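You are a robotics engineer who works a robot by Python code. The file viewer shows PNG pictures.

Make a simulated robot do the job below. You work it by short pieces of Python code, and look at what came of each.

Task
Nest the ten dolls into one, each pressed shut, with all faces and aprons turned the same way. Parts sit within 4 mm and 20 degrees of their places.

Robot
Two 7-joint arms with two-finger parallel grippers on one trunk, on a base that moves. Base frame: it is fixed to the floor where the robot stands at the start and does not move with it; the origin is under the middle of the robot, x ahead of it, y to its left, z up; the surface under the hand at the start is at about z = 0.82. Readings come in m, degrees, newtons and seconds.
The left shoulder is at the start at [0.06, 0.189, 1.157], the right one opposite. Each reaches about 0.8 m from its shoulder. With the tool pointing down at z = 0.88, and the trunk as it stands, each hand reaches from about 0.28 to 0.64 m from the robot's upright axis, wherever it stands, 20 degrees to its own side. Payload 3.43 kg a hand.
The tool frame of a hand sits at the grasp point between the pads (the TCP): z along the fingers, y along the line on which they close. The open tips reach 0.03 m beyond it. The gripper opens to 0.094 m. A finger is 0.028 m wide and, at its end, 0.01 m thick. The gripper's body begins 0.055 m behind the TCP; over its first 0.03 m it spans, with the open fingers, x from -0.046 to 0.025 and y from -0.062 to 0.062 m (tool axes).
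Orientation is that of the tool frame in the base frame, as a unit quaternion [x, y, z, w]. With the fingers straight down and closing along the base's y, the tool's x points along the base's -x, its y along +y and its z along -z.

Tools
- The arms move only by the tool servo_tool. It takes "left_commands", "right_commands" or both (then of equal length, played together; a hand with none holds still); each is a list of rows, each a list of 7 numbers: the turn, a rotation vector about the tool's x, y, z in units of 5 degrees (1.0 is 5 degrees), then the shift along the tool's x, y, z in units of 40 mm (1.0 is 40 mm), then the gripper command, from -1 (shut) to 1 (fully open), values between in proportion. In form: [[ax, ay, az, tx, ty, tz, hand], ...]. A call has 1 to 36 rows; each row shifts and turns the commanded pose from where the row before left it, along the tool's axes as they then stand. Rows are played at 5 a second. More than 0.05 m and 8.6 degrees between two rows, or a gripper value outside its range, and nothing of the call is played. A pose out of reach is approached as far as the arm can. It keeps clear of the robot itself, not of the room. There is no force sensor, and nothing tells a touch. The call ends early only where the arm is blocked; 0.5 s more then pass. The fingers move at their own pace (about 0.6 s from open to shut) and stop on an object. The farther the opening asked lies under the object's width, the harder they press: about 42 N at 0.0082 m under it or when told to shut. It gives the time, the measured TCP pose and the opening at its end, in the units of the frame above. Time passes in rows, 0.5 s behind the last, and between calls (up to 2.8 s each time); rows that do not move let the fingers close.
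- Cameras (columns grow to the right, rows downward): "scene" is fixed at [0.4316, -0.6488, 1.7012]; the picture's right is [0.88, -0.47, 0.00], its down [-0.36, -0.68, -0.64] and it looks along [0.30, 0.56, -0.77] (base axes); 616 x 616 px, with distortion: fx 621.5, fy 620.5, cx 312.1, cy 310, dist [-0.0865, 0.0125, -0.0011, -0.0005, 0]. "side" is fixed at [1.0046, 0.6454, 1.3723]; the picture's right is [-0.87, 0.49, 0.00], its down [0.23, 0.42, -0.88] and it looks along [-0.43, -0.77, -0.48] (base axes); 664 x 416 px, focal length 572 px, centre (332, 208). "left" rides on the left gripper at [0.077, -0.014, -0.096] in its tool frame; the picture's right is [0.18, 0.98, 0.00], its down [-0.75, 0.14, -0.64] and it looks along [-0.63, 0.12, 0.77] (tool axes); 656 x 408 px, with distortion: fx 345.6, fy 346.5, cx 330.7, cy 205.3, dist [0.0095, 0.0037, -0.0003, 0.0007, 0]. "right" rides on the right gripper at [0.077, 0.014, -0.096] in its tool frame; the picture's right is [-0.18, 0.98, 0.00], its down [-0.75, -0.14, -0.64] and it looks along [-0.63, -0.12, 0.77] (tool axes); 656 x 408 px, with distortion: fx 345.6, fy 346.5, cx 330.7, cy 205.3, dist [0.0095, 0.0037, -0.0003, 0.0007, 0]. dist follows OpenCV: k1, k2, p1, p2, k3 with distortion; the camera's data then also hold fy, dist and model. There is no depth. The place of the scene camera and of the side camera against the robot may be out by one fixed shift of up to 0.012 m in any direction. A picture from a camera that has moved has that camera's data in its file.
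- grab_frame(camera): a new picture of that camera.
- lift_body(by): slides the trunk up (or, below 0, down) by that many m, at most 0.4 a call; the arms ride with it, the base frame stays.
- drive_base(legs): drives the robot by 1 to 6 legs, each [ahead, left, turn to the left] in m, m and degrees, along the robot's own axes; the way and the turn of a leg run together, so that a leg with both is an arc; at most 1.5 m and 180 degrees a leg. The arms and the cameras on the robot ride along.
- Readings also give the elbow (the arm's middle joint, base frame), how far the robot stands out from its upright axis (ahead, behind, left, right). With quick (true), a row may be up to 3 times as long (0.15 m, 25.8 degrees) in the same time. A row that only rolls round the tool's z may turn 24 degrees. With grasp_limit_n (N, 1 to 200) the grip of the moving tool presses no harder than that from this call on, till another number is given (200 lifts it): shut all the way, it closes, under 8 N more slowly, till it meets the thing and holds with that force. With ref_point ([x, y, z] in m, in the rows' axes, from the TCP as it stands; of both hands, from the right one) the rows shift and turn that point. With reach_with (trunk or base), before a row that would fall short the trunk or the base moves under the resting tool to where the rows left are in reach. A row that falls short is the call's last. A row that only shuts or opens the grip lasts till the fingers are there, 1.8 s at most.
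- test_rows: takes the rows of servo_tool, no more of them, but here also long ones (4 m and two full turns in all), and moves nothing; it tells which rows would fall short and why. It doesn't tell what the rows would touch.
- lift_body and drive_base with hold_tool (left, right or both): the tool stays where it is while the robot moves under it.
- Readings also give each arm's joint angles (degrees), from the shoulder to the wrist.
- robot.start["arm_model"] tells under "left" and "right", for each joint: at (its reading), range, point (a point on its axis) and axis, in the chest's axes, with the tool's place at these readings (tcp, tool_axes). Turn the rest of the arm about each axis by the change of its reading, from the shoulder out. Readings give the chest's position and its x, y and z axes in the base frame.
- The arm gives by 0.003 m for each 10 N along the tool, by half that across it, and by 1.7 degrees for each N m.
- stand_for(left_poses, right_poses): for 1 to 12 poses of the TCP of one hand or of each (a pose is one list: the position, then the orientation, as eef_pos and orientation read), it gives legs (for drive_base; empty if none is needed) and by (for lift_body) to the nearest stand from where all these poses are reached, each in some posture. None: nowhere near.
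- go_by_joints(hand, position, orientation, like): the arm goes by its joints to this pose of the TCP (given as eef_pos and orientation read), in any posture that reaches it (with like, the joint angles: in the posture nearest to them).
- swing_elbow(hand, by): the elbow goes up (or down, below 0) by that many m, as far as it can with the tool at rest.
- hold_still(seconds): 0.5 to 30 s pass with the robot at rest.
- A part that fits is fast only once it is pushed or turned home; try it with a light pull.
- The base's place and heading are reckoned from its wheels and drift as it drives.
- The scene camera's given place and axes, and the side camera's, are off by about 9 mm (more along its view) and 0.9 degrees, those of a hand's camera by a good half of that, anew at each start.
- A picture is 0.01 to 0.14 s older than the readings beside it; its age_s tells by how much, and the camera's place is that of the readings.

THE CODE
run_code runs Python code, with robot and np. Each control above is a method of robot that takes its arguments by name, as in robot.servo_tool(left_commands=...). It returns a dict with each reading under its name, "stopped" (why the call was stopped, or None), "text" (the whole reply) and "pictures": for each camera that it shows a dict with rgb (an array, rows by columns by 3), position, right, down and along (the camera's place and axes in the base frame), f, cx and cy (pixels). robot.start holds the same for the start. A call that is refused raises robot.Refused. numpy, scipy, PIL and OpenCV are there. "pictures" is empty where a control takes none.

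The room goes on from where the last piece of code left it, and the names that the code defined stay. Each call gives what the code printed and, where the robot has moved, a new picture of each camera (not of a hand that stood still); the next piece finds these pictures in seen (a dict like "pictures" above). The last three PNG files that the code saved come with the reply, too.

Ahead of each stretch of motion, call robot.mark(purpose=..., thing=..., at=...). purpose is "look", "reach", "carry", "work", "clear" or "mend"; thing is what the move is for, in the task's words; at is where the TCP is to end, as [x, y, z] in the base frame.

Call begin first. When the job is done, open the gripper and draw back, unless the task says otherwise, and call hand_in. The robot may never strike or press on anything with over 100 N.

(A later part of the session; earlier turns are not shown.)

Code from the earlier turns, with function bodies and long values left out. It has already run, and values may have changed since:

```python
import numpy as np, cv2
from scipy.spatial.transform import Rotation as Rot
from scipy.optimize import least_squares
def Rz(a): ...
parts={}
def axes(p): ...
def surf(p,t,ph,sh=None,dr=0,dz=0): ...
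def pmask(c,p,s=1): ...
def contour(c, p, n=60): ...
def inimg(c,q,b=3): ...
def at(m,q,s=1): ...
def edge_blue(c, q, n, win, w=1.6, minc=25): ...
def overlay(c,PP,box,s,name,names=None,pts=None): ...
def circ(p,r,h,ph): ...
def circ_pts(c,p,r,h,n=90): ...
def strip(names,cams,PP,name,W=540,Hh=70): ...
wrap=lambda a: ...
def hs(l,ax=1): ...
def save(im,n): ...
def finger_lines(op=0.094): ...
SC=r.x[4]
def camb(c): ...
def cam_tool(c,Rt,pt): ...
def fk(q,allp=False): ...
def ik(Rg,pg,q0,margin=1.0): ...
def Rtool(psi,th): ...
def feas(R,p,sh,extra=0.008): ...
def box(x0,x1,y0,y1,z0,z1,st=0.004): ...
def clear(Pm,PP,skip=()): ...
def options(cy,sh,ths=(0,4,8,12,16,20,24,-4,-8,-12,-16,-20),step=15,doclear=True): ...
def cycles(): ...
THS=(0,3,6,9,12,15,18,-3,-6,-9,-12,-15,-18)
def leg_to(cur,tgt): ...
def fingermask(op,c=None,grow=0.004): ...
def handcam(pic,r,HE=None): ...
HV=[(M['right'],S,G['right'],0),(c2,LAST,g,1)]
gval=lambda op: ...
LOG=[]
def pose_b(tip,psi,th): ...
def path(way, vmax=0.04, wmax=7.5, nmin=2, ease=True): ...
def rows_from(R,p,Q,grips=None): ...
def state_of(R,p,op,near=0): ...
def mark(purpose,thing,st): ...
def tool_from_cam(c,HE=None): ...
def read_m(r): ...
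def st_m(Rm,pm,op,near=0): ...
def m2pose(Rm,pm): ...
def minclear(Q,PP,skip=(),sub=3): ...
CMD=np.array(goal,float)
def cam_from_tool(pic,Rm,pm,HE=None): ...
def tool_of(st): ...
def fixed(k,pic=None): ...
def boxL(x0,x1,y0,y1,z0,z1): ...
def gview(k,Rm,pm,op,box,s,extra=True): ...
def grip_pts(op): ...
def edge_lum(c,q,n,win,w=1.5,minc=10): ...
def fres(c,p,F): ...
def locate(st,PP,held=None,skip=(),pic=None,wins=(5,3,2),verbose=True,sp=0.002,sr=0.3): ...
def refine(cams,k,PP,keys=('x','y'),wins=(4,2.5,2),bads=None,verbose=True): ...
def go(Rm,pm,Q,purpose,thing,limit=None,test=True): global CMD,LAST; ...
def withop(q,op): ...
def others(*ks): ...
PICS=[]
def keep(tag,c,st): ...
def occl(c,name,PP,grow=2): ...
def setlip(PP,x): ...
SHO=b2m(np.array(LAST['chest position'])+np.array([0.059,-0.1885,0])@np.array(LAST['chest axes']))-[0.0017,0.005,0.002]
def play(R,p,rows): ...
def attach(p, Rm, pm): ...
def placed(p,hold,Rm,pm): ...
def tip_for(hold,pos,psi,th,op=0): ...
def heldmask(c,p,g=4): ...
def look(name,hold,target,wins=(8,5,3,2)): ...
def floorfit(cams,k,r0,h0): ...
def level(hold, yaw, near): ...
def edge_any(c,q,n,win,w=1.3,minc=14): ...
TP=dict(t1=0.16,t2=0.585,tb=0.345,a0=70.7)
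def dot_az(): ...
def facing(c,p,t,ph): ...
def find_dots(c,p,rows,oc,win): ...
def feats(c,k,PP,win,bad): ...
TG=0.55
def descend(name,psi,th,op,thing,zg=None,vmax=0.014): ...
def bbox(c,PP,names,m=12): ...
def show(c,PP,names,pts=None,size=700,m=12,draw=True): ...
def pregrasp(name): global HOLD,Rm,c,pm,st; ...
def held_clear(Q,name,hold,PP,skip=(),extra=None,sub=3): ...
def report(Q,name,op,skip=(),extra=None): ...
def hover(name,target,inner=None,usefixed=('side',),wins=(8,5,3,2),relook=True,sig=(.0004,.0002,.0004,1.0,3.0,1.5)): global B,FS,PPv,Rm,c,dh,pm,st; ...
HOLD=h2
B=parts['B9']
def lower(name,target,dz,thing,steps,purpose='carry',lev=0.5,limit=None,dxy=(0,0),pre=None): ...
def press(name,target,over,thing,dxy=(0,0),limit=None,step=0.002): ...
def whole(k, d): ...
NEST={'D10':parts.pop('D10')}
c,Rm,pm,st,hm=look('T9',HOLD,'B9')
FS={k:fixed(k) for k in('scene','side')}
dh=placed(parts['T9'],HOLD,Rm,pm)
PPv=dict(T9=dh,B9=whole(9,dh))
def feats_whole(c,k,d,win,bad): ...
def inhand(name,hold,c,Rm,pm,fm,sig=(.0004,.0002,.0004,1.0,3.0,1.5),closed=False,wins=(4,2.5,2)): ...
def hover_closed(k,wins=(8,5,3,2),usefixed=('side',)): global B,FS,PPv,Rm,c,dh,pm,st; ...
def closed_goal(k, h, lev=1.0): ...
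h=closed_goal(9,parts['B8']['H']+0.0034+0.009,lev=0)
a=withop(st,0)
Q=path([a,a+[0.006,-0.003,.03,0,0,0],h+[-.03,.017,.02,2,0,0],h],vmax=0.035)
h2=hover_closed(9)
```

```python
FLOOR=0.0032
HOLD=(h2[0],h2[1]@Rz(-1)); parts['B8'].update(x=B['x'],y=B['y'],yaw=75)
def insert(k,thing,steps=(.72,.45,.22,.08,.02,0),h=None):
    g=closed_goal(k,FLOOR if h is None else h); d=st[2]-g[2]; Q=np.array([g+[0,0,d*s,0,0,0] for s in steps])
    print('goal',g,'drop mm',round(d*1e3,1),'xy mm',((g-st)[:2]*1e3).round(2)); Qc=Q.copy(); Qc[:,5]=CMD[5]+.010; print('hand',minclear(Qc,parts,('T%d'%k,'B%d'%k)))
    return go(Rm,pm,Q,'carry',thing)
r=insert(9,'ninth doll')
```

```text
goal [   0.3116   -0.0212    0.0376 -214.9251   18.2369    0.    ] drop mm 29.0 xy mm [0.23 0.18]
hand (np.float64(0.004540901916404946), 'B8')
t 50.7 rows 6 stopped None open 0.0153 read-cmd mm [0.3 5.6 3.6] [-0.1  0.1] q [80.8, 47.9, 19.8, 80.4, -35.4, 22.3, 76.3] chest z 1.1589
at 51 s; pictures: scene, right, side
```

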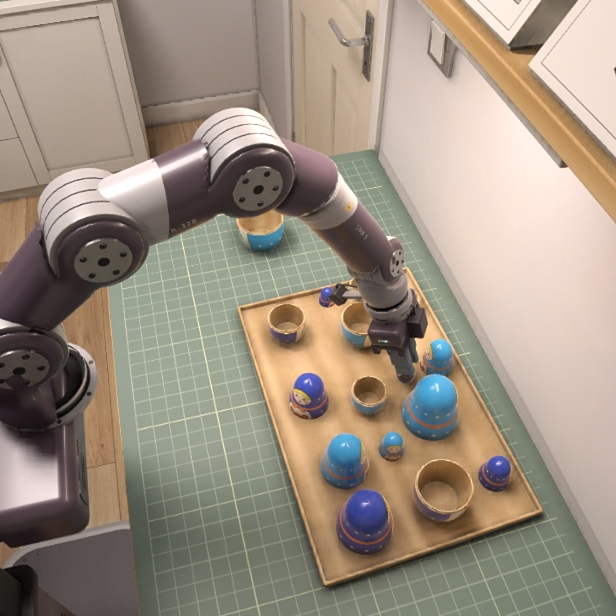

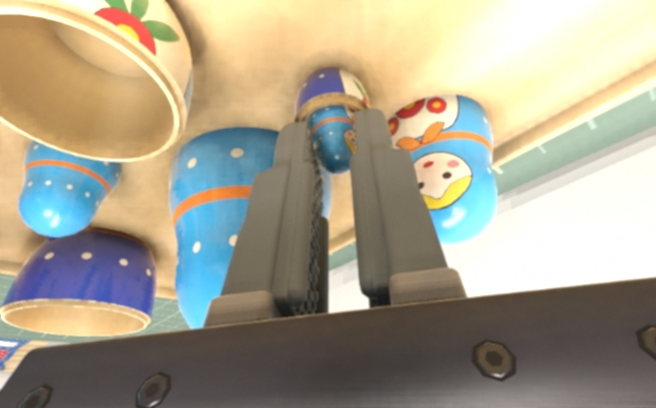

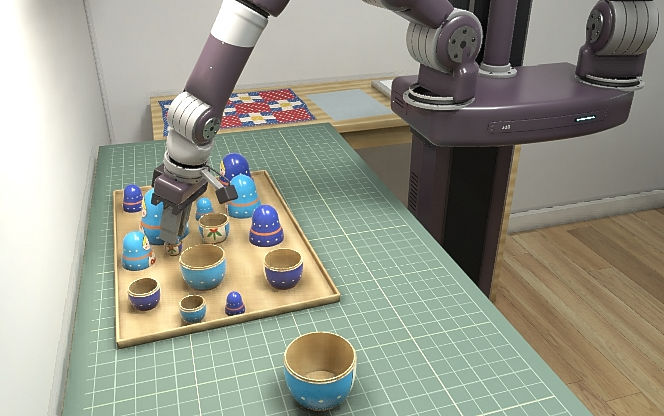

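```python
def seated(k):
    global c,Rm,pm,st,FS,dh,PPv
    name='T%d'%k; target='B%d'%(k-1); R0,p0=tool_of(CMD); c0=cam_from_tool(seen['right'],R0,p0); d0=placed(parts[name],HOLD,R0,p0)
    hm=heldmask(c0,d0); PP=others(name,'B%d'%k)
    c,Rm,pm,st=locate(CMD,PP,held=hm,skip=(target,),wins=(8,5,3,2)); keep('doll %d in'%k,c,st); FS={a:fixed(a) for a in('scene','side')}
    h2,pts=inhand(name,HOLD,c,Rm,pm,fingermask(CMD[5],grow=.002)); dh=placed(parts[name],h2,Rm,pm); w=whole(k,dh); T=parts[target]
    print(' held - target mm',round((w['x']-T['x'])*1e3,2),round((w['y']-T['y'])*1e3,2),'base above table',round((w['z']-T['z'])*1e3,2),'tilt',np.degrees([dh['ax'],dh['ay']]).round(1),'yaws',round(dh['yaw'],1),T['yaw'])
    PPv=dict(parts); PPv[name]=dh; N=[name,target]
    save(hs([show(c,PPv,N,size=700)]+[show(FS[a],PPv,N,size=500,m=6) for a in FS]),'a.png')
def cyc_top(k):
    T=parts['T%d'%k]; B=parts['B%d'%k]; inner=SZ[k+1]; zg=TG*T['H']; d1=float(wrap(B['yaw']-T['yaw']))
    poses=[((T['x'],T['y'],T['z']+zg),0,0.45*T['H']+.012),((B['x'],B['y'],B['z']+B['H']+zg),d1,inner+FLOOR-B['H']+.008)]
    if k>1: N=parts['B%d'%(k-1)]; poses.append(((N['x'],N['y'],N['z']+FLOOR+B['H']+zg),d1+float(wrap(N['yaw']-B['yaw'])),N['H']+.009))
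    return ('T%d'%k,1.5*T['R'],poses,{a:b for a,b in parts.items() if a not in('T%d'%(k+1),'B%d'%(k+1))})
SZ={k:parts['T%d'%k]['H']+parts['B%d'%k]['H'] for k in range(1,10)}
def listopt(cy,sh=None,ths=THS,step=10,mc=4):
    print(cy[0],[round(p[1]) for p in cy[2]])
    for o in options(cy,SHO if sh is None else sh,ths,step=step):
        if min(a for a,b in o[3])>=mc: print('  ',int(o[0]),o[1],o[2],' '.join('%d/%s'%(a,b[:3]) for a,b in o[3]))
seated(9); listopt(cyc_top(8),ths=(0,3,-3,6,-6))
```

```text
grid 12 {'T1': (192, 0.12), 'T5': (181, 0.25), 'T7': (236, 0.2), 'B2': (171, 1.0), 'B5': (114, 0.23)} 
 tip [   0.3118   -0.0212    0.0384 -215.3785   18.4757    0.0153] off cmd mm [ 0.2  -0.01  0.88] roll 0.04
T9 in hand: n 66 res 0.24 shift mm [-0.34 -0.08  0.18] turn deg [ 0.47 -7.69 -1.07]
 held - target mm 3.61 -2.95 base above table 4.31 tilt [-6.1 -5.4] yaws 75.0 75
T8 [0, 128, -17]
   -180 3 [-28, 126, -42] 23/B3 8/T5 11/B7
   -170 3 [-18, 136, -32] 24/B3 10/T5 11/B7
   -160 3 [-8, 145, -22] 24/B7 10/T1 11/B7
   -150 3 [2, 155, -12] 20/B7 7/T1 11/B7
   -140 3 [13, 165, -2] 15/B7 7/T1 11/B7
   -100 3 [53, -156, 39] 11/B7 8/T1 11/B7
   -90 3 [64, -146, 50] 11/B7 8/T1 11/B7
   -80 3 [74, -136, 60] 10/B7 10/T1 11/B7
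   -30 -6 [120, -83, 106] 20/B7 12/T5 10/B7
   -20 -3 [131, -74, 117] 24/B7 11/T5 11/B7
   -10 -3 [141, -64, 127] 24/B3 9/T5 11/B7
   0 -3 [152, -54, 138] 23/B3 8/T5 11/B7
   10 -3 [162, -44, 148] 24/B3 10/T5 11/B7
   60 -3 [-147, 4, -161] 9/B7 10/T1 11/B7
   70 -3 [-137, 14, -151] 9/B7 10/T1 11/B7
   80 -3 [-127, 24, -141] 11/B7 8/T1 11/B7
   90 -3 [-116, 34, -130] 11/B7 8/T1 11/B7
   100 -3 [-106, 44, -120] 10/B7 10/T1 11/B7
   150 6 [-60, 97, -74] 20/B7 12/T5 10/B7
   160 3 [-49, 106, -63] 24/B7 11/T5 11/B7
   170 3 [-39, 116, -53] 24/B3 9/T5 11/B7
at 51 s; pictures: a.png
```

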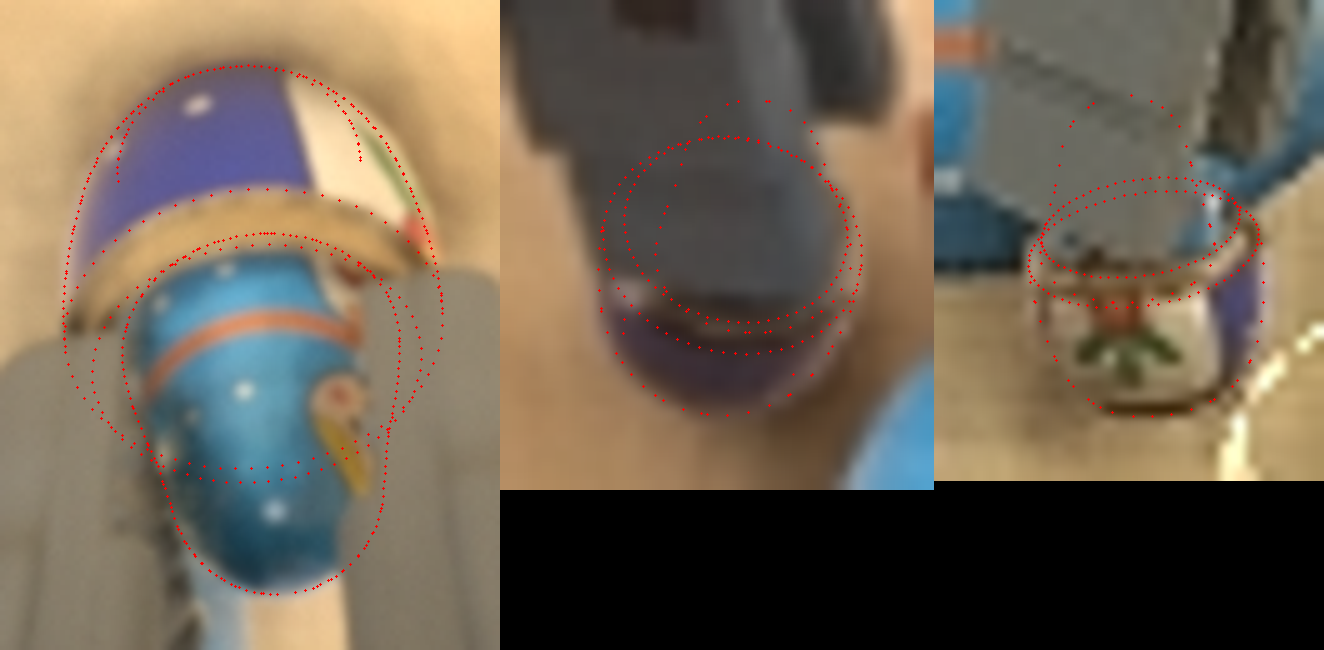

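```python
def leave(k):
    # record closed doll k as standing in bottom k-1
    T=parts['B%d'%(k-1)]; b=parts.pop('B%d'%k); NEST['B%d'%k]=b
    parts['T%d'%k].update(x=T['x'],y=T['y'],z=T['z']+FLOOR+b['H'],yaw=T['yaw'],ax=0,ay=0)
leave(9)
p=parts['T8']; a=withop(st,0.026); h=np.array([p['x'],p['y'],0.05,-200,3,0.034])
Q=np.vstack([[a],path([a,a+[0,0,.025,0,0,0],[0.295,0.02,0.092,-212,14,.03],[0.248,0.14,0.085,-203,5,0.034],h],vmax=0.04)])
print(minclear(Q,parts,('T9',)),len(Q))
r=go(Rm,pm,Q,'reach','eighth doll top')
```

```text
(np.float64(0.005208232634884092), 'B8') 10
t 53.4 rows 10 stopped None open 0.0331 read-cmd mm [3.3 5.4 3.7] [ 0.44 -0.36] q [61.7, 51.1, 12.9, 77.2, -3.4, 37.0, 50.9] chest z 1.1589
at 53 s; pictures: scene, right, side
```

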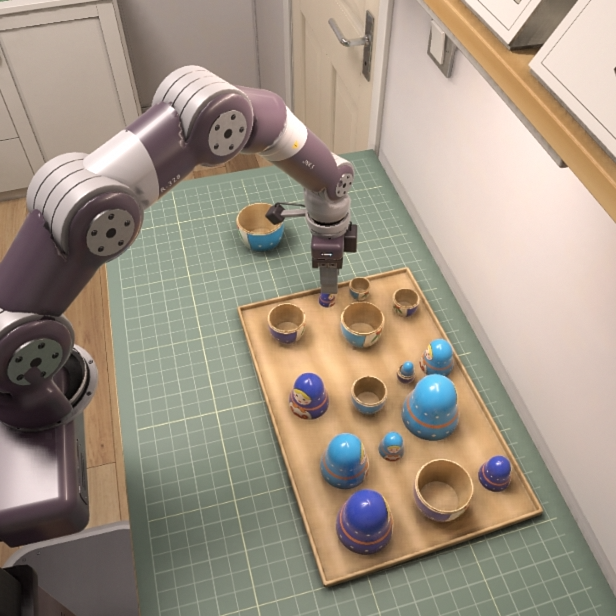

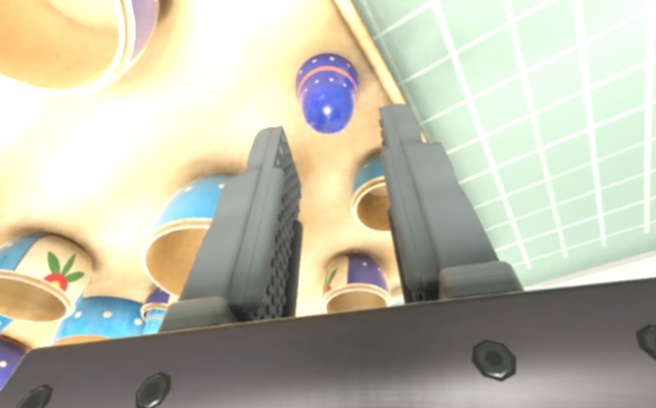

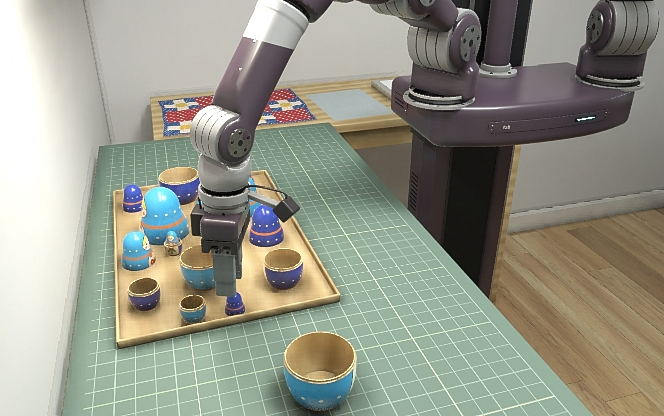

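```python
def attop(name):
    global c,Rm,pm,st,FS
    c,Rm,pm,st,_=look(None,None,name); FS={a:fixed(a) for a in('scene','side')}
    p,pts=refine([c],name,parts,('x','y'),bads=[fingermask(CMD[5],grow=.001)]); PP=dict(parts); PP[name]=p
    F=feats(c,name,PP,2,fingermask(CMD[5],grow=.001))
    r=least_squares(lambda x:np.r_[fres(c,dict(p,x=p['x']+x[0],y=p['y']+x[1],yaw=p['yaw']+x[2]*1e3),F),x[2]*50],np.zeros(3),loss='soft_l1',f_scale=.25,x_scale=1e-3)
    parts[name]=dict(p,x=p['x']+r.x[0],y=p['y']+r.x[1],yaw=p['yaw']+r.x[2]*1e3); print('yaw',parts[name]['yaw'],'dots',sum(a[3]==1.5 for a in F),(r.x*1e3).round(2))
    save(show(c,parts,[name],pts,m=20),'a.png'); strip([name],[c],parts,'b.png',1080,140)
attop('T8')
save(hs([show(FS[a],parts,['T9','B8'],size=500,m=6,draw=d) for a in FS for d in (0,1)]),'c.png')
```

```text
grid 129 {'T1': (54, 0.15), 'T7': (8, 0.32), 'B3': (41, 0.83), 'B4': (49, 0.17), 'B5': (73, 0.52), 'B6': (60, 0.93), 'B7': (60, 0.25)} 
 tip [   0.2384    0.1736    0.0527 -199.8514    2.6792    0.0331] off cmd mm [4.86 1.44 2.73] roll 0.13
T8 n 222 res 0.24 {'x': 0.2, 'y': 0.51}
yaw -53.72314087940011 dots 7 [-0.03 -0.04 -0.54]
at 53 s; pictures: a.png, b.png, c.png
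```

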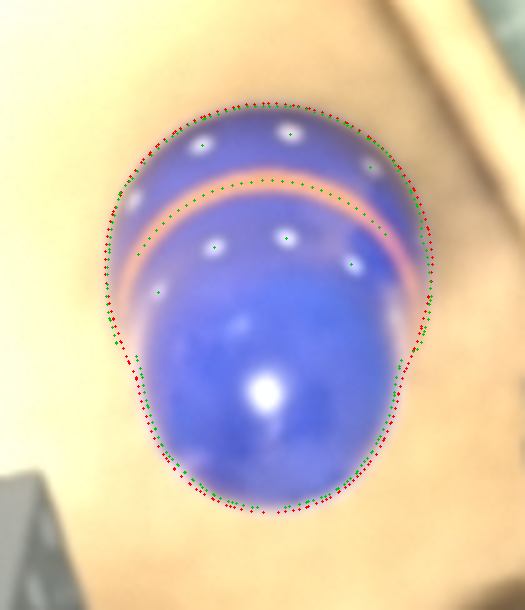

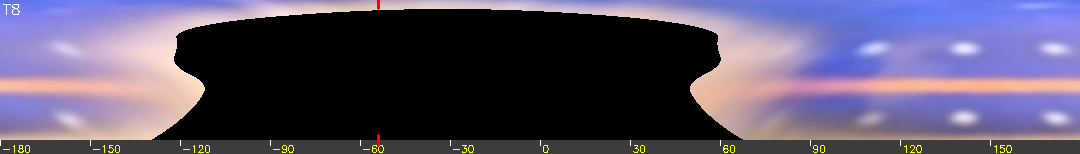

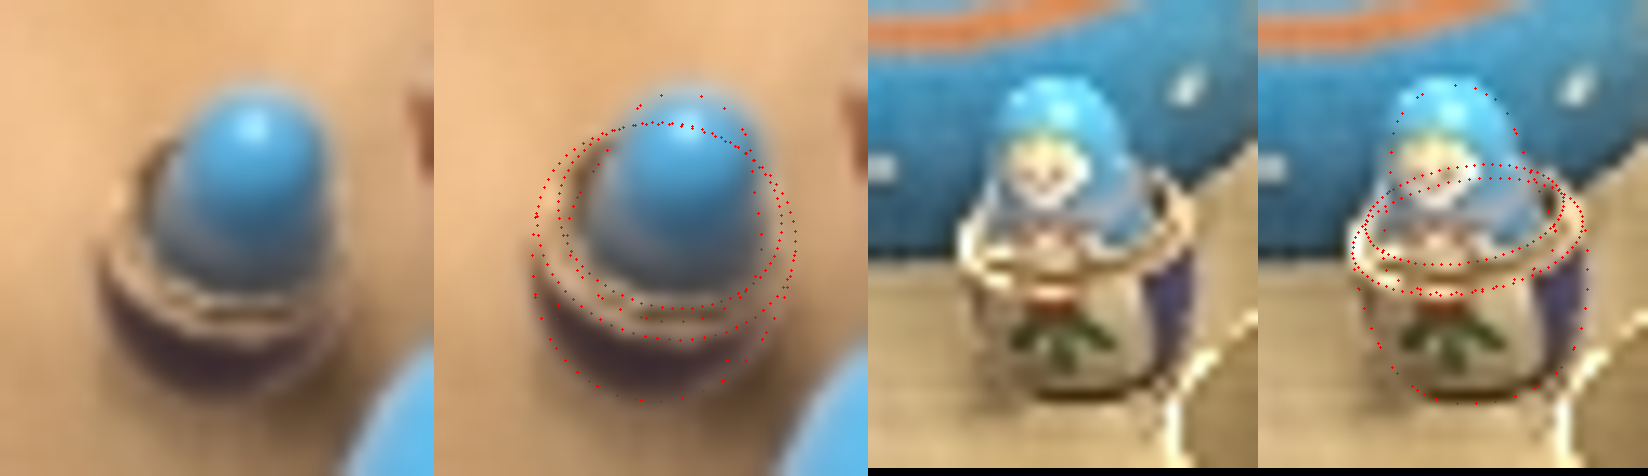

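```python
def fview(k,op,s=10,m=10):
    cc=fixed(k); q=cc.proj(finger_lines(op).reshape(-1,3)@Rm.T+pm); b=(int(max(q[:,0].min()-m,0)),int(max(q[:,1].min()-2,0)),int(q[:,0].max()+m),int(q[:,1].max()+m))
    return gview(k,Rm,pm,op,b,s,False)
save(hs([fview('scene',CMD[5]),fview('side',CMD[5])]),'a.png')
overlay(c,parts,(0,0,656,340),2,'b.png')
for tag,cc,s_,_,_,r_ in PICS:
    s2=st_m(*read_m(r_),0,s_[3]); print(tag,'read - seen',((s2-s_)[:3]*1e3).round(1),(s2-s_)[3:5].round(2),'psi',round(s_[3]))
```

```text
code10:51: RuntimeWarning: invalid value encountered in cast
  _,idx=np.unique(np.round(q/1.5).astype(int),axis=0,return_index=True)
B9 grasp read - seen [1.  5.7 3.7] [ 0.34 -0.51] psi -220
B9 place read - seen [2.1 3.7 1.6] [ 0.06 -0.15] psi -302
D10 hover read - seen [-0.2  5.5  1.3] [0.2  0.07] psi -135
D10 pre read - seen [-0.1  5.1  2.2] [0.31 0.11] psi -135
D10 over B9 read - seen [-0.4  3.7  2. ] [0.32 0.02] psi -65
D10 over B9 read - seen [0.5 3.9 2.7] [ 0.41 -0.16] psi -65
None over T9 read - seen [2.8 4.8 2. ] [ 0.16 -0.08] psi -226
None over T9 read - seen [3.1 4.2 0.8] [ 0.2  -0.08] psi -226
T9 over B9 read - seen [0.7 3.5 1.5] [ 0.23 -0.04] psi -207
T9 over B9 read - seen [1.  3.3 1. ] [ 0.2  -0.01] psi -208
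T9 over B9 read - seen [ 0.4  2.  -0.2] [ 0.35 -0.01] psi -208
T9 over B9 read - seen [-0.   3.6  0.9] [ 0.19 -0.12] psi -208
doll 9 over read - seen [0.7 4.6 1.5] [ 0.17 -0.02] psi -216
doll 9 in read - seen [0.1 5.6 2.7] [ 0.35 -0.13] psi -215
None over T8 read - seen [-1.6  4.   1. ] [ 0.3  -0.04] psi -200
at 53 s; pictures: a.png, b.png
```

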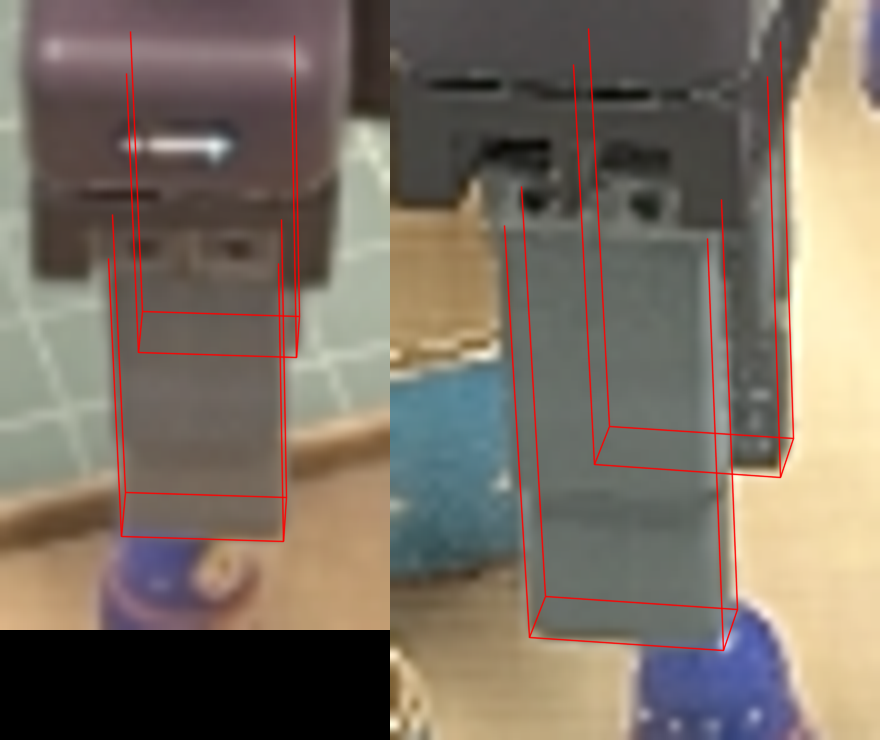

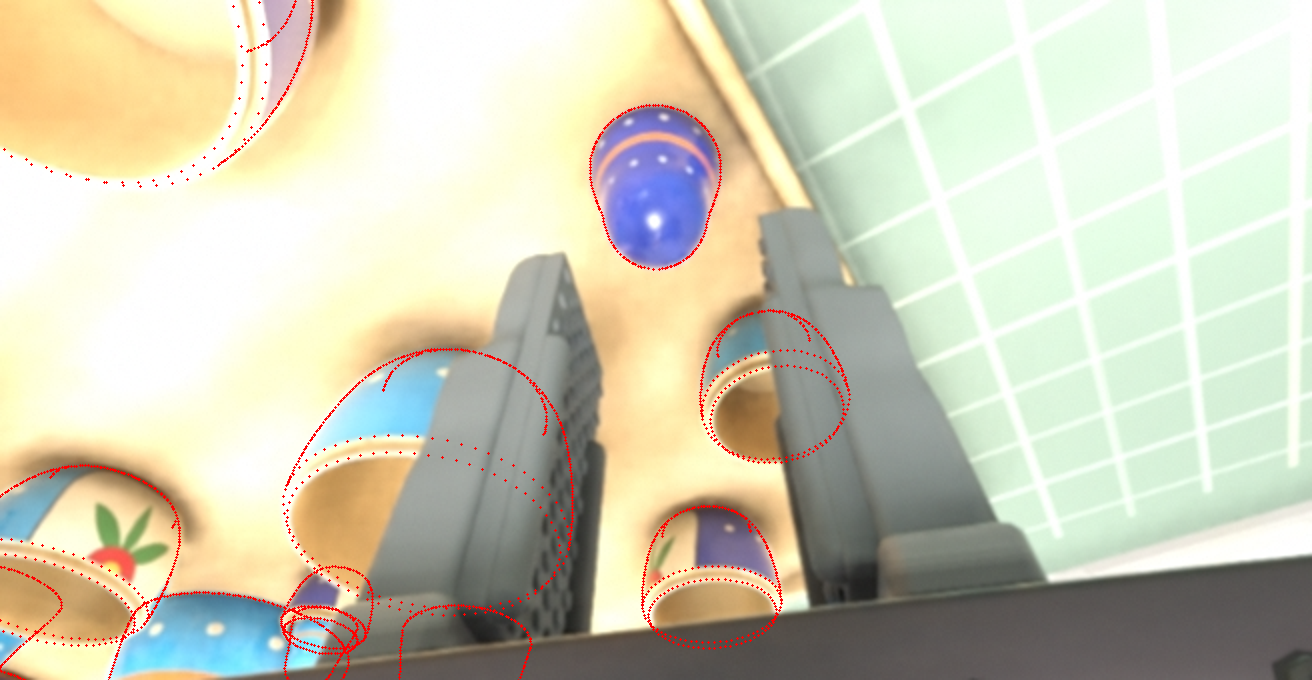

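```python
r=descend('T8',-200,3,0.033,'eighth doll top')
```

```text
clear (np.float64(0.024167103373977622), 'B7')
t 54.7 rows 5 stopped None open 0.0331 read-cmd mm [-4.4  1.4  0.3] [0.3  0.23] q [61.2, 52.9, 15.1, 77.8, -4.5, 32.0, 52.4] chest z 1.1589
at 55 s; pictures: scene, right, side
```

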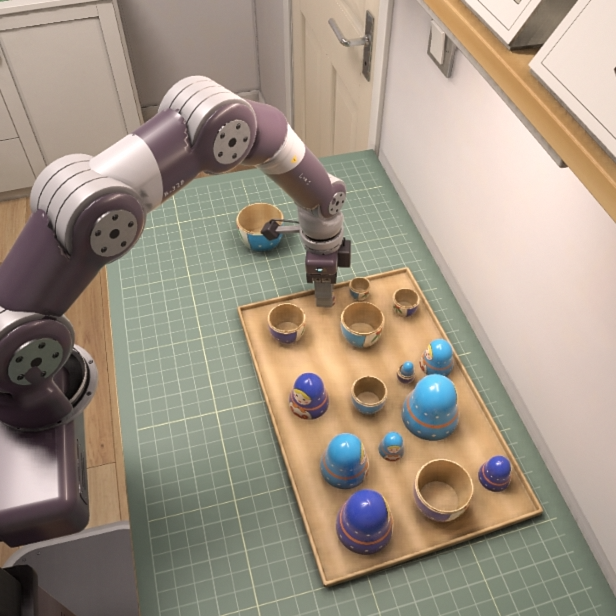

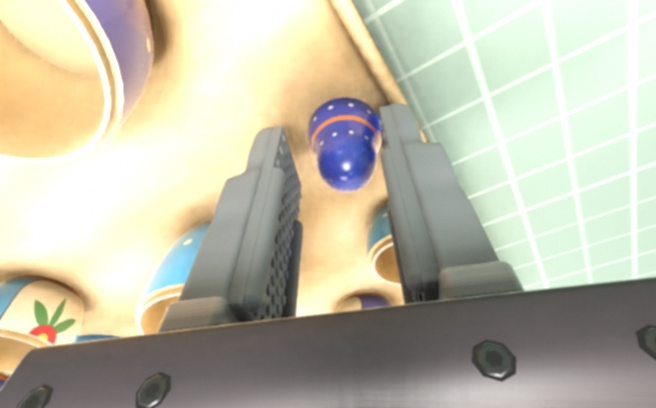

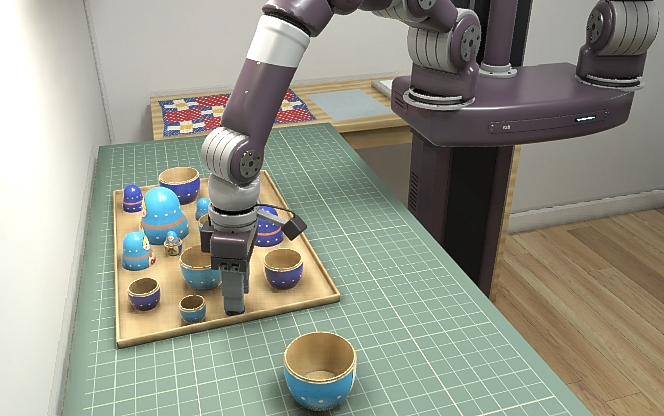

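```python
pregrasp('T8')
def inner_check(k):
    FS=[fixed('scene'),fixed('side')]; name='T%d'%k; B=parts['B%d'%(k-1)]; bads=[]
    for cc in FS:
        m=np.ones(cc.img.shape[:2],np.uint8); p=parts[name]; top=dict(p)
        q=cc.proj(surf(p,*[a.ravel() for a in np.meshgrid(np.linspace(.45,1,8),np.linspace(0,6.28,24))])); cv2.fillConvexPoly(m,cv2.convexHull(q.round().astype(np.int32)),0); m=cv2.erode(m,np.ones((7,7),np.uint8)); bads.append(m>0)
    p,_=refine(FS,name,{name:parts[name]},('x','y','z'),bads=bads); return p
p=inner_check(9)
```

```text
grid 107 {'T1': (20, 0.26), 'B4': (59, 0.34), 'B5': (10, 0.22), 'B7': (50, 0.2)} 
 tip [   0.2293    0.1712    0.0224 -199.8816    3.1114    0.0331] off cmd mm [-4.39 -1.46 -0.37] roll 0.2
T8 n 236 res 0.19 {'x': 0.06, 'y': 0.03}
axis in tool mm [-3.67  2.91 30.21] tips at t 0.539
T9 n 51 res 0.19 {'x': 0.07, 'y': 0.97, 'z': 0.7}
at 55 s; pictures: a.png
```

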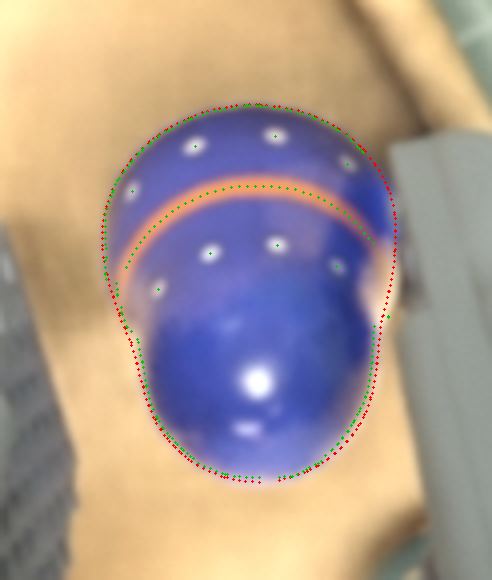

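```python
def chain_table(verbose=True,last=99):
    R_,p_=np.eye(3),np.zeros(3); ch={}
    for rows_,r_,*_q in LOG:
        R_,p_=play(R_,p_,rows_); ch[r_['time']]=(R_,p_,np.linalg.norm(rows_[-1][3:6])*40,np.linalg.norm(rows_[-2][3:6])*40)
    D={}
    for tag,cc,s_,_,_,r_ in PICS:
        if r_['time'] in ch: D[r_['time']]=(tag,ch[r_['time']],tool_from_cam(cc))
    D=list(D.values())[-last:]
    R0,p0=tool_from_cam(HV[2][0])
    def res(x):
        Ra=Rot.from_rotvec(x[3:6]).as_matrix()@R0; out=[]
        for tag,(Rc,pc,_,_),(Rs,ps) in D:
            Rg=Ra@Rc; pg=p0+x[:3]+Ra@pc/SC
            out.append(np.r_[((ps+.03*Rs[:,2])-(pg+.03*Rg[:,2]))*1e3,np.degrees(Rot.from_matrix(Rs@Rg.T).as_rotvec())*4])
        return np.array(out)
    r=least_squares(lambda x:res(x).ravel(),np.zeros(6),loss='soft_l1',f_scale=0.7,x_scale=1e-3); E=res(r.x)
    if verbose:
        print(r.x)
        for d,e in zip(D,E): print('%-16s'%d[0],e[:3].round(1),(e[3:]/4).round(2),'last steps',round(d[1][3],1),round(d[1][2],1))
    Ra=Rot.from_rotvec(r.x[3:6]).as_matrix()@R0
    return Ra@R_,p0+r.x[:3]+Ra@p_/SC
Rc,pc=chain_table(); print(st_m(Rc,pc,0,-200),st)
```

```text
[-0.0002 -0.0024  0.0003 -0.0003 -0.0019  0.001 ]
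B9 grasp         [-0.6 -1.5  0.3] [-0.37 -0.37 -0.38] last steps 0.0 0.0
B9 place         [-0.3  1.5  2.4] [-0.14  0.09  0.16] last steps 4.0 1.0
D10 hover        [ 1.9  0.2 -0.6] [-0.06  0.02 -0.15] last steps 12.1 5.6
D10 pre          [ 1.  -0.6 -0.8] [-0.16  0.15  0.09] last steps 6.6 3.1
D10 over B9      [-0.1 -0.4  2.1] [-0.16  0.18  0.11] last steps 23.3 11.0
D10 over B9      [ 0.2 -0.1  1.3] [-0.15  0.27  0.05] last steps 2.0 1.0
None over T9     [ 0.6 -0.1 -0.8] [ 0.14 -0.19  0.07] last steps 21.5 10.7
None over T9     [ 0.4 -0.7 -0.4] [0.15 0.06 0.1 ] last steps 6.9 3.2
T9 over B9       [ 0.3 -0.5 -0.7] [-0.18 -0.09  0.03] last steps 26.9 12.7
T9 over B9       [0.2 0.5 0. ] [-0.1  -0.27  0.06] last steps 4.0 1.7
T9 over B9       [-1.5  0.6  2.5] [ 0.07 -0.56 -0.03] last steps 1.8 1.8
T9 over B9       [-0.8  0.2 -1.9] [ 0.08 -0.32  0.12] last steps 6.0 4.0
doll 9 over      [-1.3 -0.1 -1.5] [0.01 0.02 0.26] last steps 22.9 10.9
doll 9 in        [-1.1 -0.1 -0.7] [-0.09 -0.2  -0.18] last steps 1.7 0.6
None over T8     [4.3 1.6 1.4] [ 0.14  0.06 -0.03] last steps 25.4 12.1
None over T8     [-0.1  0.2  1. ] [ 0.29 -0.12  0.1 ] last steps 7.0 3.3
[   0.2294    0.171     0.0215 -199.9689    3.1023    0.    ] [   0.2293    0.1712    0.0224 -199.8816    3.1114    0.0331]
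at 55 s; pictures: none, as the robot has not moved
```

```python
def start_pose():
    # where the standing command lies: the seen pose, pulled to the command chain where they differ much
    Rc,pc=chain_table(False,14); d=(pm+.03*Rm[:,2])-(pc+.03*Rc[:,2]); n=np.linalg.norm(d); k=min(1,0.0012/max(n,1e-9))*0.8
    print('seen - chain mm',(d*1e3).round(2))
    return Rm,pm-d*(1-k)
_go=go
def go2(Q,purpose,thing,limit=None): return _go(*start_pose(),Q,purpose,thing,limit=limit)
def soft(Q,n=1):
    Q=np.array(Q); e=Q[-1]; d=Q[-2]-e; d[5]=0
    return np.vstack([Q[:-1],[e+d*0.3],[e]])
p=parts['T8']; g=np.array([p['x'],p['y'],p['z']+TG*p['H'],-200,3,0.033])
r=go2(np.array([(g*.7+st*.3),g]),'reach','eighth doll top')
```

```text
seen - chain mm [-0.18  0.18  1.12]
t 55.6 rows 2 stopped None open 0.0331 read-cmd mm [-0.8  3.7  0.8] [0.45 0.04] q [61.3, 54.0, 14.5, 76.4, -4.4, 33.2, 52.1] chest z 1.1589
at 56 s; pictures: scene, right, side
```

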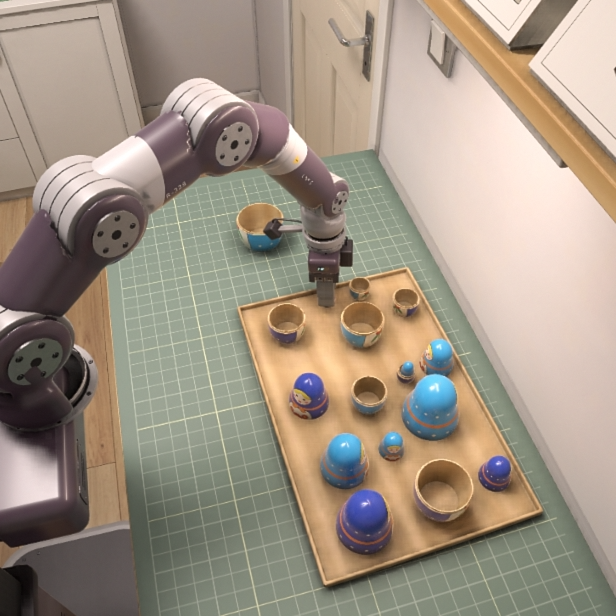

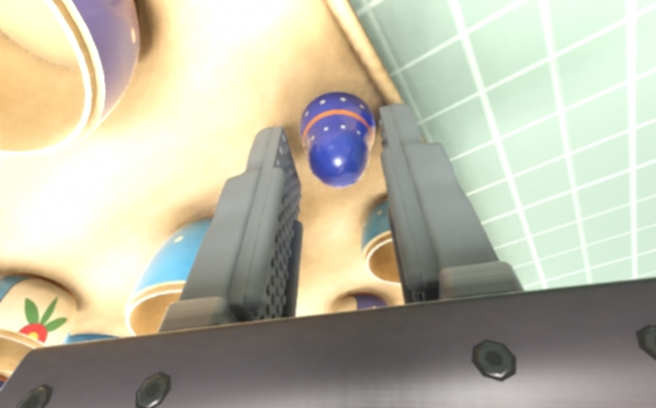

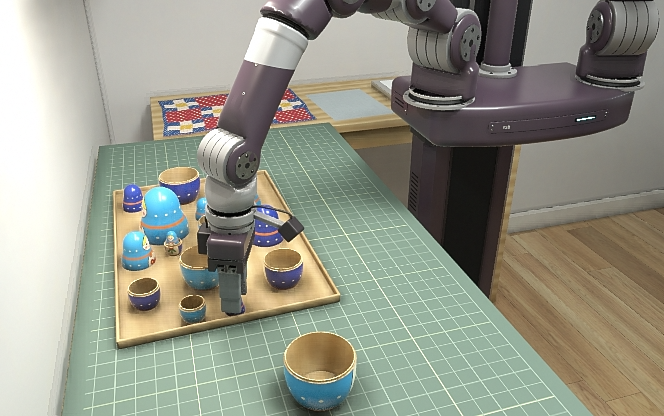

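```python
pregrasp('T8')
```

```text
grid 109 {'T1': (27, 0.29), 'B3': (6, 0.82), 'B4': (49, 0.28), 'B5': (8, 0.18), 'B7': (59, 0.18)} 
 tip [   0.2332    0.1724    0.0214 -199.8713    2.972     0.0331] off cmd mm [-0.52 -0.28 -1.38] roll -0.01
T8 n 267 res 0.2 {'x': -0.06, 'y': -0.0}
axis in tool mm [-0.34  0.41 30.02] tips at t 0.508
at 56 s; pictures: a.png
```

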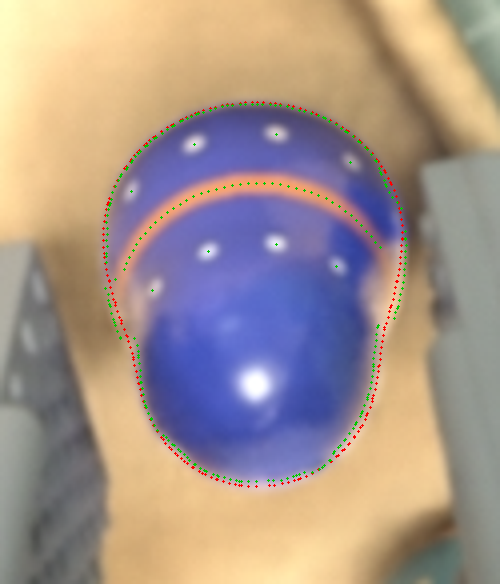

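```python
FLOOR=0.0038; parts['T9']=p if False else parts['T9']; parts['T9']['z']+=0.0006
FS=[fixed('scene'),fixed('side')]
def cap_path(k,mids,dpsi=None,gap=0.0075,vmax=0.04):
    # from the grasp: shut, lift, travel by mids (u,v,z,share of the turn), come down over the inner doll
    global HOLD,HOLD0
    name='T%d'%k; B=parts['B%d'%k]; HOLD=(HOLD[0]*[1,0,1],HOLD[1]); HOLD0=HOLD
    d=wrap(B['yaw']-parts[name]['yaw']) if dpsi is None else dpsi
    psi,th,roll=level(HOLD,B['yaw'],st[3]+d); a=withop(st,0); inner=parts['T%d'%(k+1)]; ztop=inner['z']+inner['H']
    g=tip_for(HOLD,[B['x'],B['y'],B['z']+B['H']+gap],psi,th); h=tip_for(HOLD,[B['x'],B['y'],ztop+0.006],psi,th)
    way=[a,a+[0,0,.022,0,0,0]]+[[u,v,z,a[3]+s*(psi-a[3]),th,0] for u,v,z,s in mids]+[h,g]
    Q=np.vstack([[a],soft(path(way,vmax=vmax))]); Qc=Q.copy(); Qc[:,5]=1.5*parts[name]['R']
    print('rows',len(Q),'hand',minclear(Qc,parts,(name,)),'held',held_clear(Qc,name,HOLD,parts,('B%d'%k,'T%d'%(k+1))))
    zb=Q[:,2]-(h[2]-ztop-0.006); off=np.hypot(Q[:,0]-g[0],Q[:,1]-g[1]); print('last rows: base over inner top, offset mm, psi left',[(round((z-ztop)*1e3),round(o*1e3,1),round(psi-q)) for z,o,q in list(zip(zb,off,Q[:,3]))[-8:]])
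    return Q
pb,_=refine(FS,'B8',others('T9'),('x','y'),bads=[heldmask(cc,parts['T9'],1) for cc in FS])
Q=cap_path(8,[(0.25,0.13,0.088,0.2),(0.305,-0.005,0.094,0.9)])
```

```text
B8 n 2 res 0.0 {'x': 0.0, 'y': 0.0}
rows 23 hand (np.float64(0.007093018594672896), 'T9') held (np.float64(0.014732824484089803), 'B3')
last rows: base over inner top, offset mm, psi left [(29, np.float64(47.1), 32), (29, np.float64(35.9), 25), (29, np.float64(24.9), 17), (28, np.float64(14.3), 10), (18, np.float64(4.1), 3), (-3, np.float64(0.0), 0), (-12, np.float64(0.0), 0), (-16, np.float64(0.0), 0)]
at 56 s; pictures: none, as the robot has not moved
```

```python
for cc in FS:
    hm=heldmask(cc,parts['T9'],1); oc=occl(cc,'B8',others('T9')); q=cc.proj(np.array([parts['B8']['x'],parts['B8']['y'],0.02]))
    print(hm.sum(),oc.sum(),q,oc[int(q[1]),int(q[0])],[len(a[1]) for a in feats(cc,'B8',others('T9'),1.5,hm)])
print(parts['B8'],parts['T9'])
save(hs([show(cc,parts,['T9','B8'],size=500,m=6,draw=d) for cc in FS for d in (0,1)]),'a.png')
```

```text
268 18437 [405.7498 372.6283] False []
253 13430 [173.0297 244.9594] False []
{'kind': 'B', 'x': np.float64(0.3112748908047791), 'y': np.float64(-0.021570944757299024), 'z': 0.0047, 'H': np.float64(0.020052631017131235), 'R': np.float64(0.015033926913639733), 'rl': np.float64(0.012933926913639733), 'hl': 0.0034, 'yaw': 75, 'dri': 0.0001} {'kind': 'T', 'x': np.float64(0.3112748908047791), 'y': np.float64(-0.021570944757299024), 'z': np.float64(0.02342285679977148), 'H': np.float64(0.02436449177456672), 'R': np.float64(0.011298673974824423), 'yaw': 75, 'ax': 0, 'ay': 0}
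at 56 s; pictures: a.png
```

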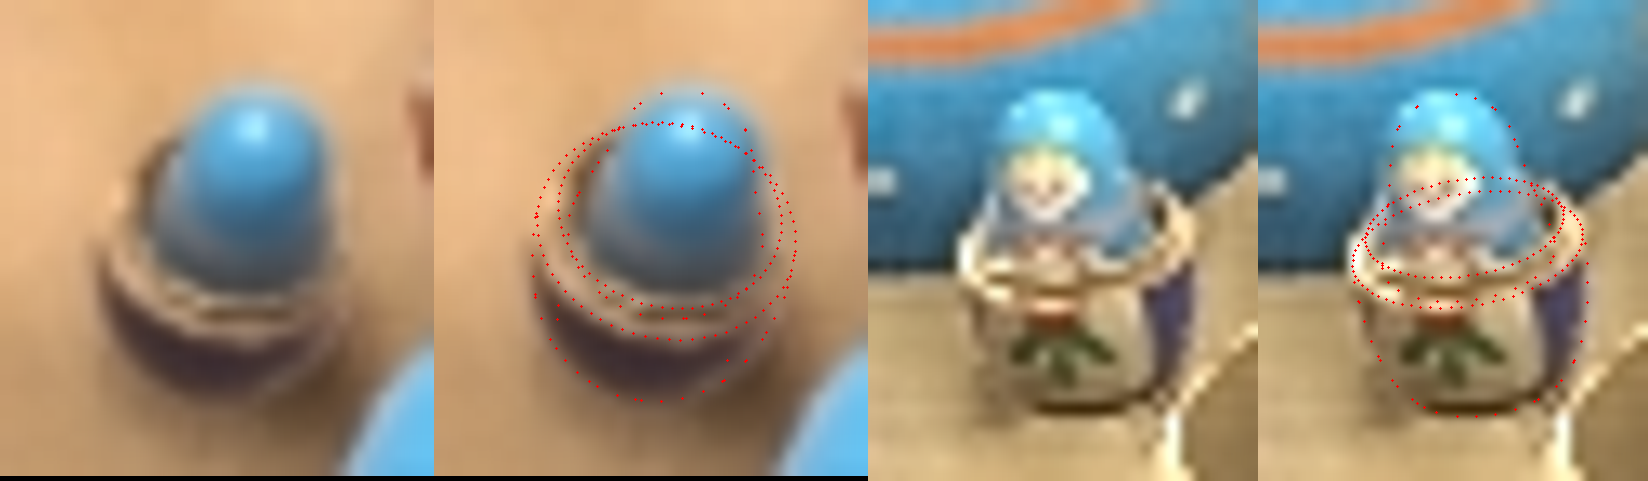

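```python
def cap_path(k,mids,dpsi=None,gap=0.0075,vmax=0.04,step=0.011):
    global HOLD,HOLD0
    name='T%d'%k; B=parts['B%d'%k]; HOLD=(HOLD[0]*[1,0,1],HOLD[1]); HOLD0=HOLD
    d=wrap(B['yaw']-parts[name]['yaw']) if dpsi is None else dpsi
    psi,th,roll=level(HOLD,B['yaw'],st[3]+d); a=withop(st,0); inner=parts['T%d'%(k+1)]; ztop=inner['z']+inner['H']
    g=tip_for(HOLD,[B['x'],B['y'],B['z']+B['H']+gap],psi,th); h=tip_for(HOLD,[B['x'],B['y'],ztop+0.005],psi,th)
    way=[a,a+[0,0,.022,0,0,0]]+[[u,v,z,a[3]+s*(psi-a[3]),th,0] for u,v,z,s in mids]+[h]
    D=h[2]-g[2]; n=max(2,int(np.ceil((D-.0055)/step))); zs=np.r_[np.linspace(D,0.0055,n+1)[1:],0.0015,0]
    Q=np.vstack([[a],path(way,vmax=vmax),[g+[0,0,z,0,0,0] for z in zs]]); Qc=Q.copy(); Qc[:,5]=1.5*parts[name]['R']
    print('rows',len(Q),'hand',minclear(Qc,parts,(name,'T%d'%(k+1))),'held',held_clear(Qc,name,HOLD,parts,('B%d'%k,'T%d'%(k+1))))
    zb=Q[:,2]-(h[2]-ztop-0.005); off=np.hypot(Q[:,0]-g[0],Q[:,1]-g[1]); print('base over inner top, offset, psi left',[(int((z-ztop)*1e3),int(o*1e3),int(psi-q)) for z,o,q in list(zip(zb,off,Q[:,3]))[-len(zs)-5:]])
    return Q
Q=cap_path(8,[(0.25,0.13,0.088,0.2),(0.305,-0.005,0.092,0.9)])
r=go2(Q,'carry','eighth doll top',limit=24)
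```

```text
rows 25 hand (np.float64(0.01871722260595334), 'B8') held (np.float64(0.01469155877371224), 'B3')
base over inner top, offset, psi left [(27, 32, 22), (27, 21, 15), (22, 10, 7), (10, 3, 2), (5, 0, 0), (-2, 0, 0), (-10, 0, 0), (-14, 0, 0), (-15, 0, 0)]
seen - chain mm [-0.42 -0.09 -0.59]
t 61.7 rows 25 stopped None open 0.022 read-cmd mm [0.7 2.4 3.4] [-0.16 -0.2 ] q [88.1, 56.9, 11.0, 67.3, 3.6, 45.7, -109.2] chest z 1.1589
at 62 s; pictures: scene, right, side
```

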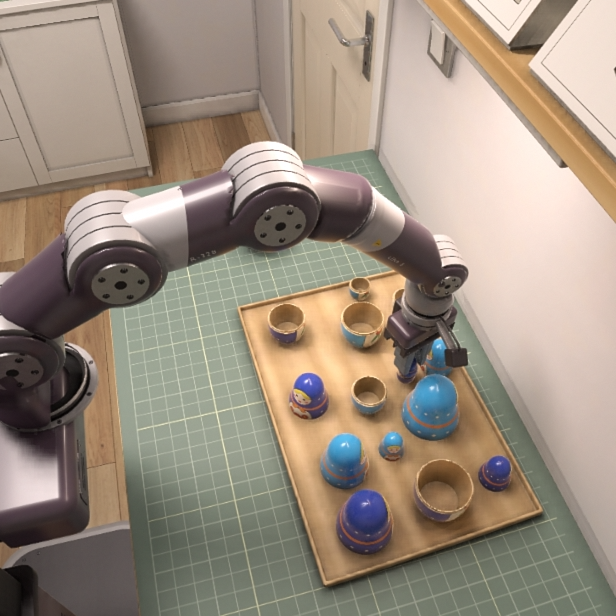

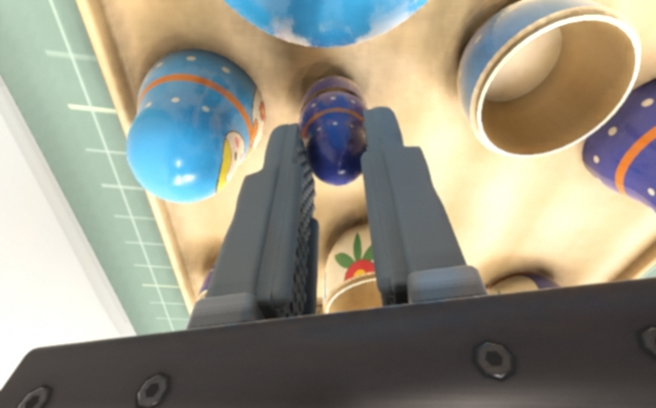

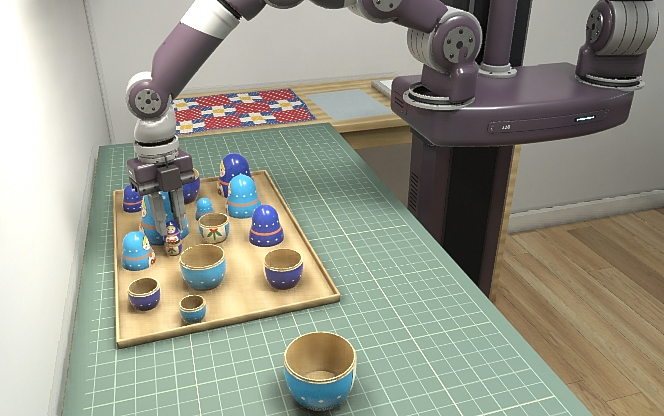

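```python
def nearlip(k,wins=(8,5,3,2),relook=True):
    global c,Rm,pm,st,FS,dh,PPv,B,h2
    name='T%d'%k; target='B%d'%k; inner='T%d'%(k+1)
    if relook:
        R0,p0=tool_of(CMD); c0=cam_from_tool(seen['right'],R0,p0); hm=heldmask(c0,placed(parts[name],HOLD,R0,p0))
        c,Rm,pm,st=locate(CMD,others(name,inner),held=hm,skip=(target,),wins=wins); keep('T%d at lip'%k,c,st)
    fm=fingermask(CMD[5],grow=.002); FS={a:fixed(a) for a in('scene','side')}
    h2,pts=inhand(name,HOLD0,c,Rm,pm,fm); dh=placed(parts[name],h2,Rm,pm); T=parts[target]
    # the bottom: shoulder edge, outline and dots, where the top does not hide it
    bad=fm|heldmask(c,dh,2); b=dict(T)
    for win in (4,2.5,2):
        F=[]
        ph,q,n,rel=circ_pts(c,b,b['R'],b['H'],int(b['R']*1e4)); off,ok=edge_blue(c,q,-n,win,w=2.0); ok&=inimg(c,q,6)&~at(bad,q)&(rel>0.3)&(np.abs(wrap(np.degrees(ph)-b['yaw']))>52)
        F.append((lambda p,ph=ph[ok]:circ(p,p['R'],p['H'],ph),(q-n*off[:,None])[ok],n[ok],0.7))
        Tt,PH,q,n=contour(c,b); own=pmask(c,b,3); ok=inimg(c,q,6)&(at(own,q+n,3)==0)&~at(bad,q)&~at(occl(c,target,others(name,inner)),q)&(Tt>0.3); Tt,PH,q,n=Tt[ok],PH[ok],q[ok],n[ok]
        if len(Tt): off,ok=edge_any(c,q,n,win); F.append((lambda p,Tt=Tt[ok],PH=PH[ok]:surf(p,Tt,PH),(q+n*off[:,None])[ok],n[ok],0.3))
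        F=[f for f in F if len(f[1])]
        r=least_squares(lambda x:np.r_[fres(c,dict(T,x=T['x']+x[0],y=T['y']+x[1]),F),x/0.001],np.zeros(2),loss='soft_l1',f_scale=.25,x_scale=1e-3); b=dict(T,x=T['x']+r.x[0],y=T['y']+r.x[1])
    B=b; print(target,'seen off mm',(r.x*1e3).round(2),[len(f[1]) for f in F])
    print(' held - target mm',round((dh['x']-T['x'])*1e3,2),round((dh['y']-T['y'])*1e3,2),'base above shoulder',round((dh['z']-T['z']-T['H'])*1e3,2),'tilt',np.degrees([dh['ax'],dh['ay']]).round(1),'yaws',round(dh['yaw'],1),T['yaw'])
    PPv=dict(parts); PPv[name]=dh; P=np.vstack([pts]+[f[1] for f in F]); N=[name,target]
    save(hs([show(c,PPv,N,P,size=800)]+[show(FS[a],PPv,N,size=520,m=5) for a in FS]),'a.png')
    strip(N,[c],{a:PPv[a] for a in N},'b.png',1080,100)
nearlip(8)
```

```text
grid 0 {'T1': (6, 0.51), 'T4': (126, 0.27), 'T5': (311, 0.13), 'B3': (30, 0.1), 'B5': (192, 0.3)} 
 tip [  0.3114  -0.0234   0.0503 -71.4874   2.6464   0.022 ] off cmd mm [ 0.02 -1.52  1.29] roll 0.48
T8 in hand: n 124 res 0.04 shift mm [0.58 0.05 0.47] turn deg [-0.13 -2.82  0.01]
B8 seen off mm [0.7  0.22] [4, 32]
 held - target mm -0.24 -1.43 base above shoulder 8.32 tilt [2.2 1.4] yaws 74.7 75
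at 62 s; pictures: a.png, b.png
```

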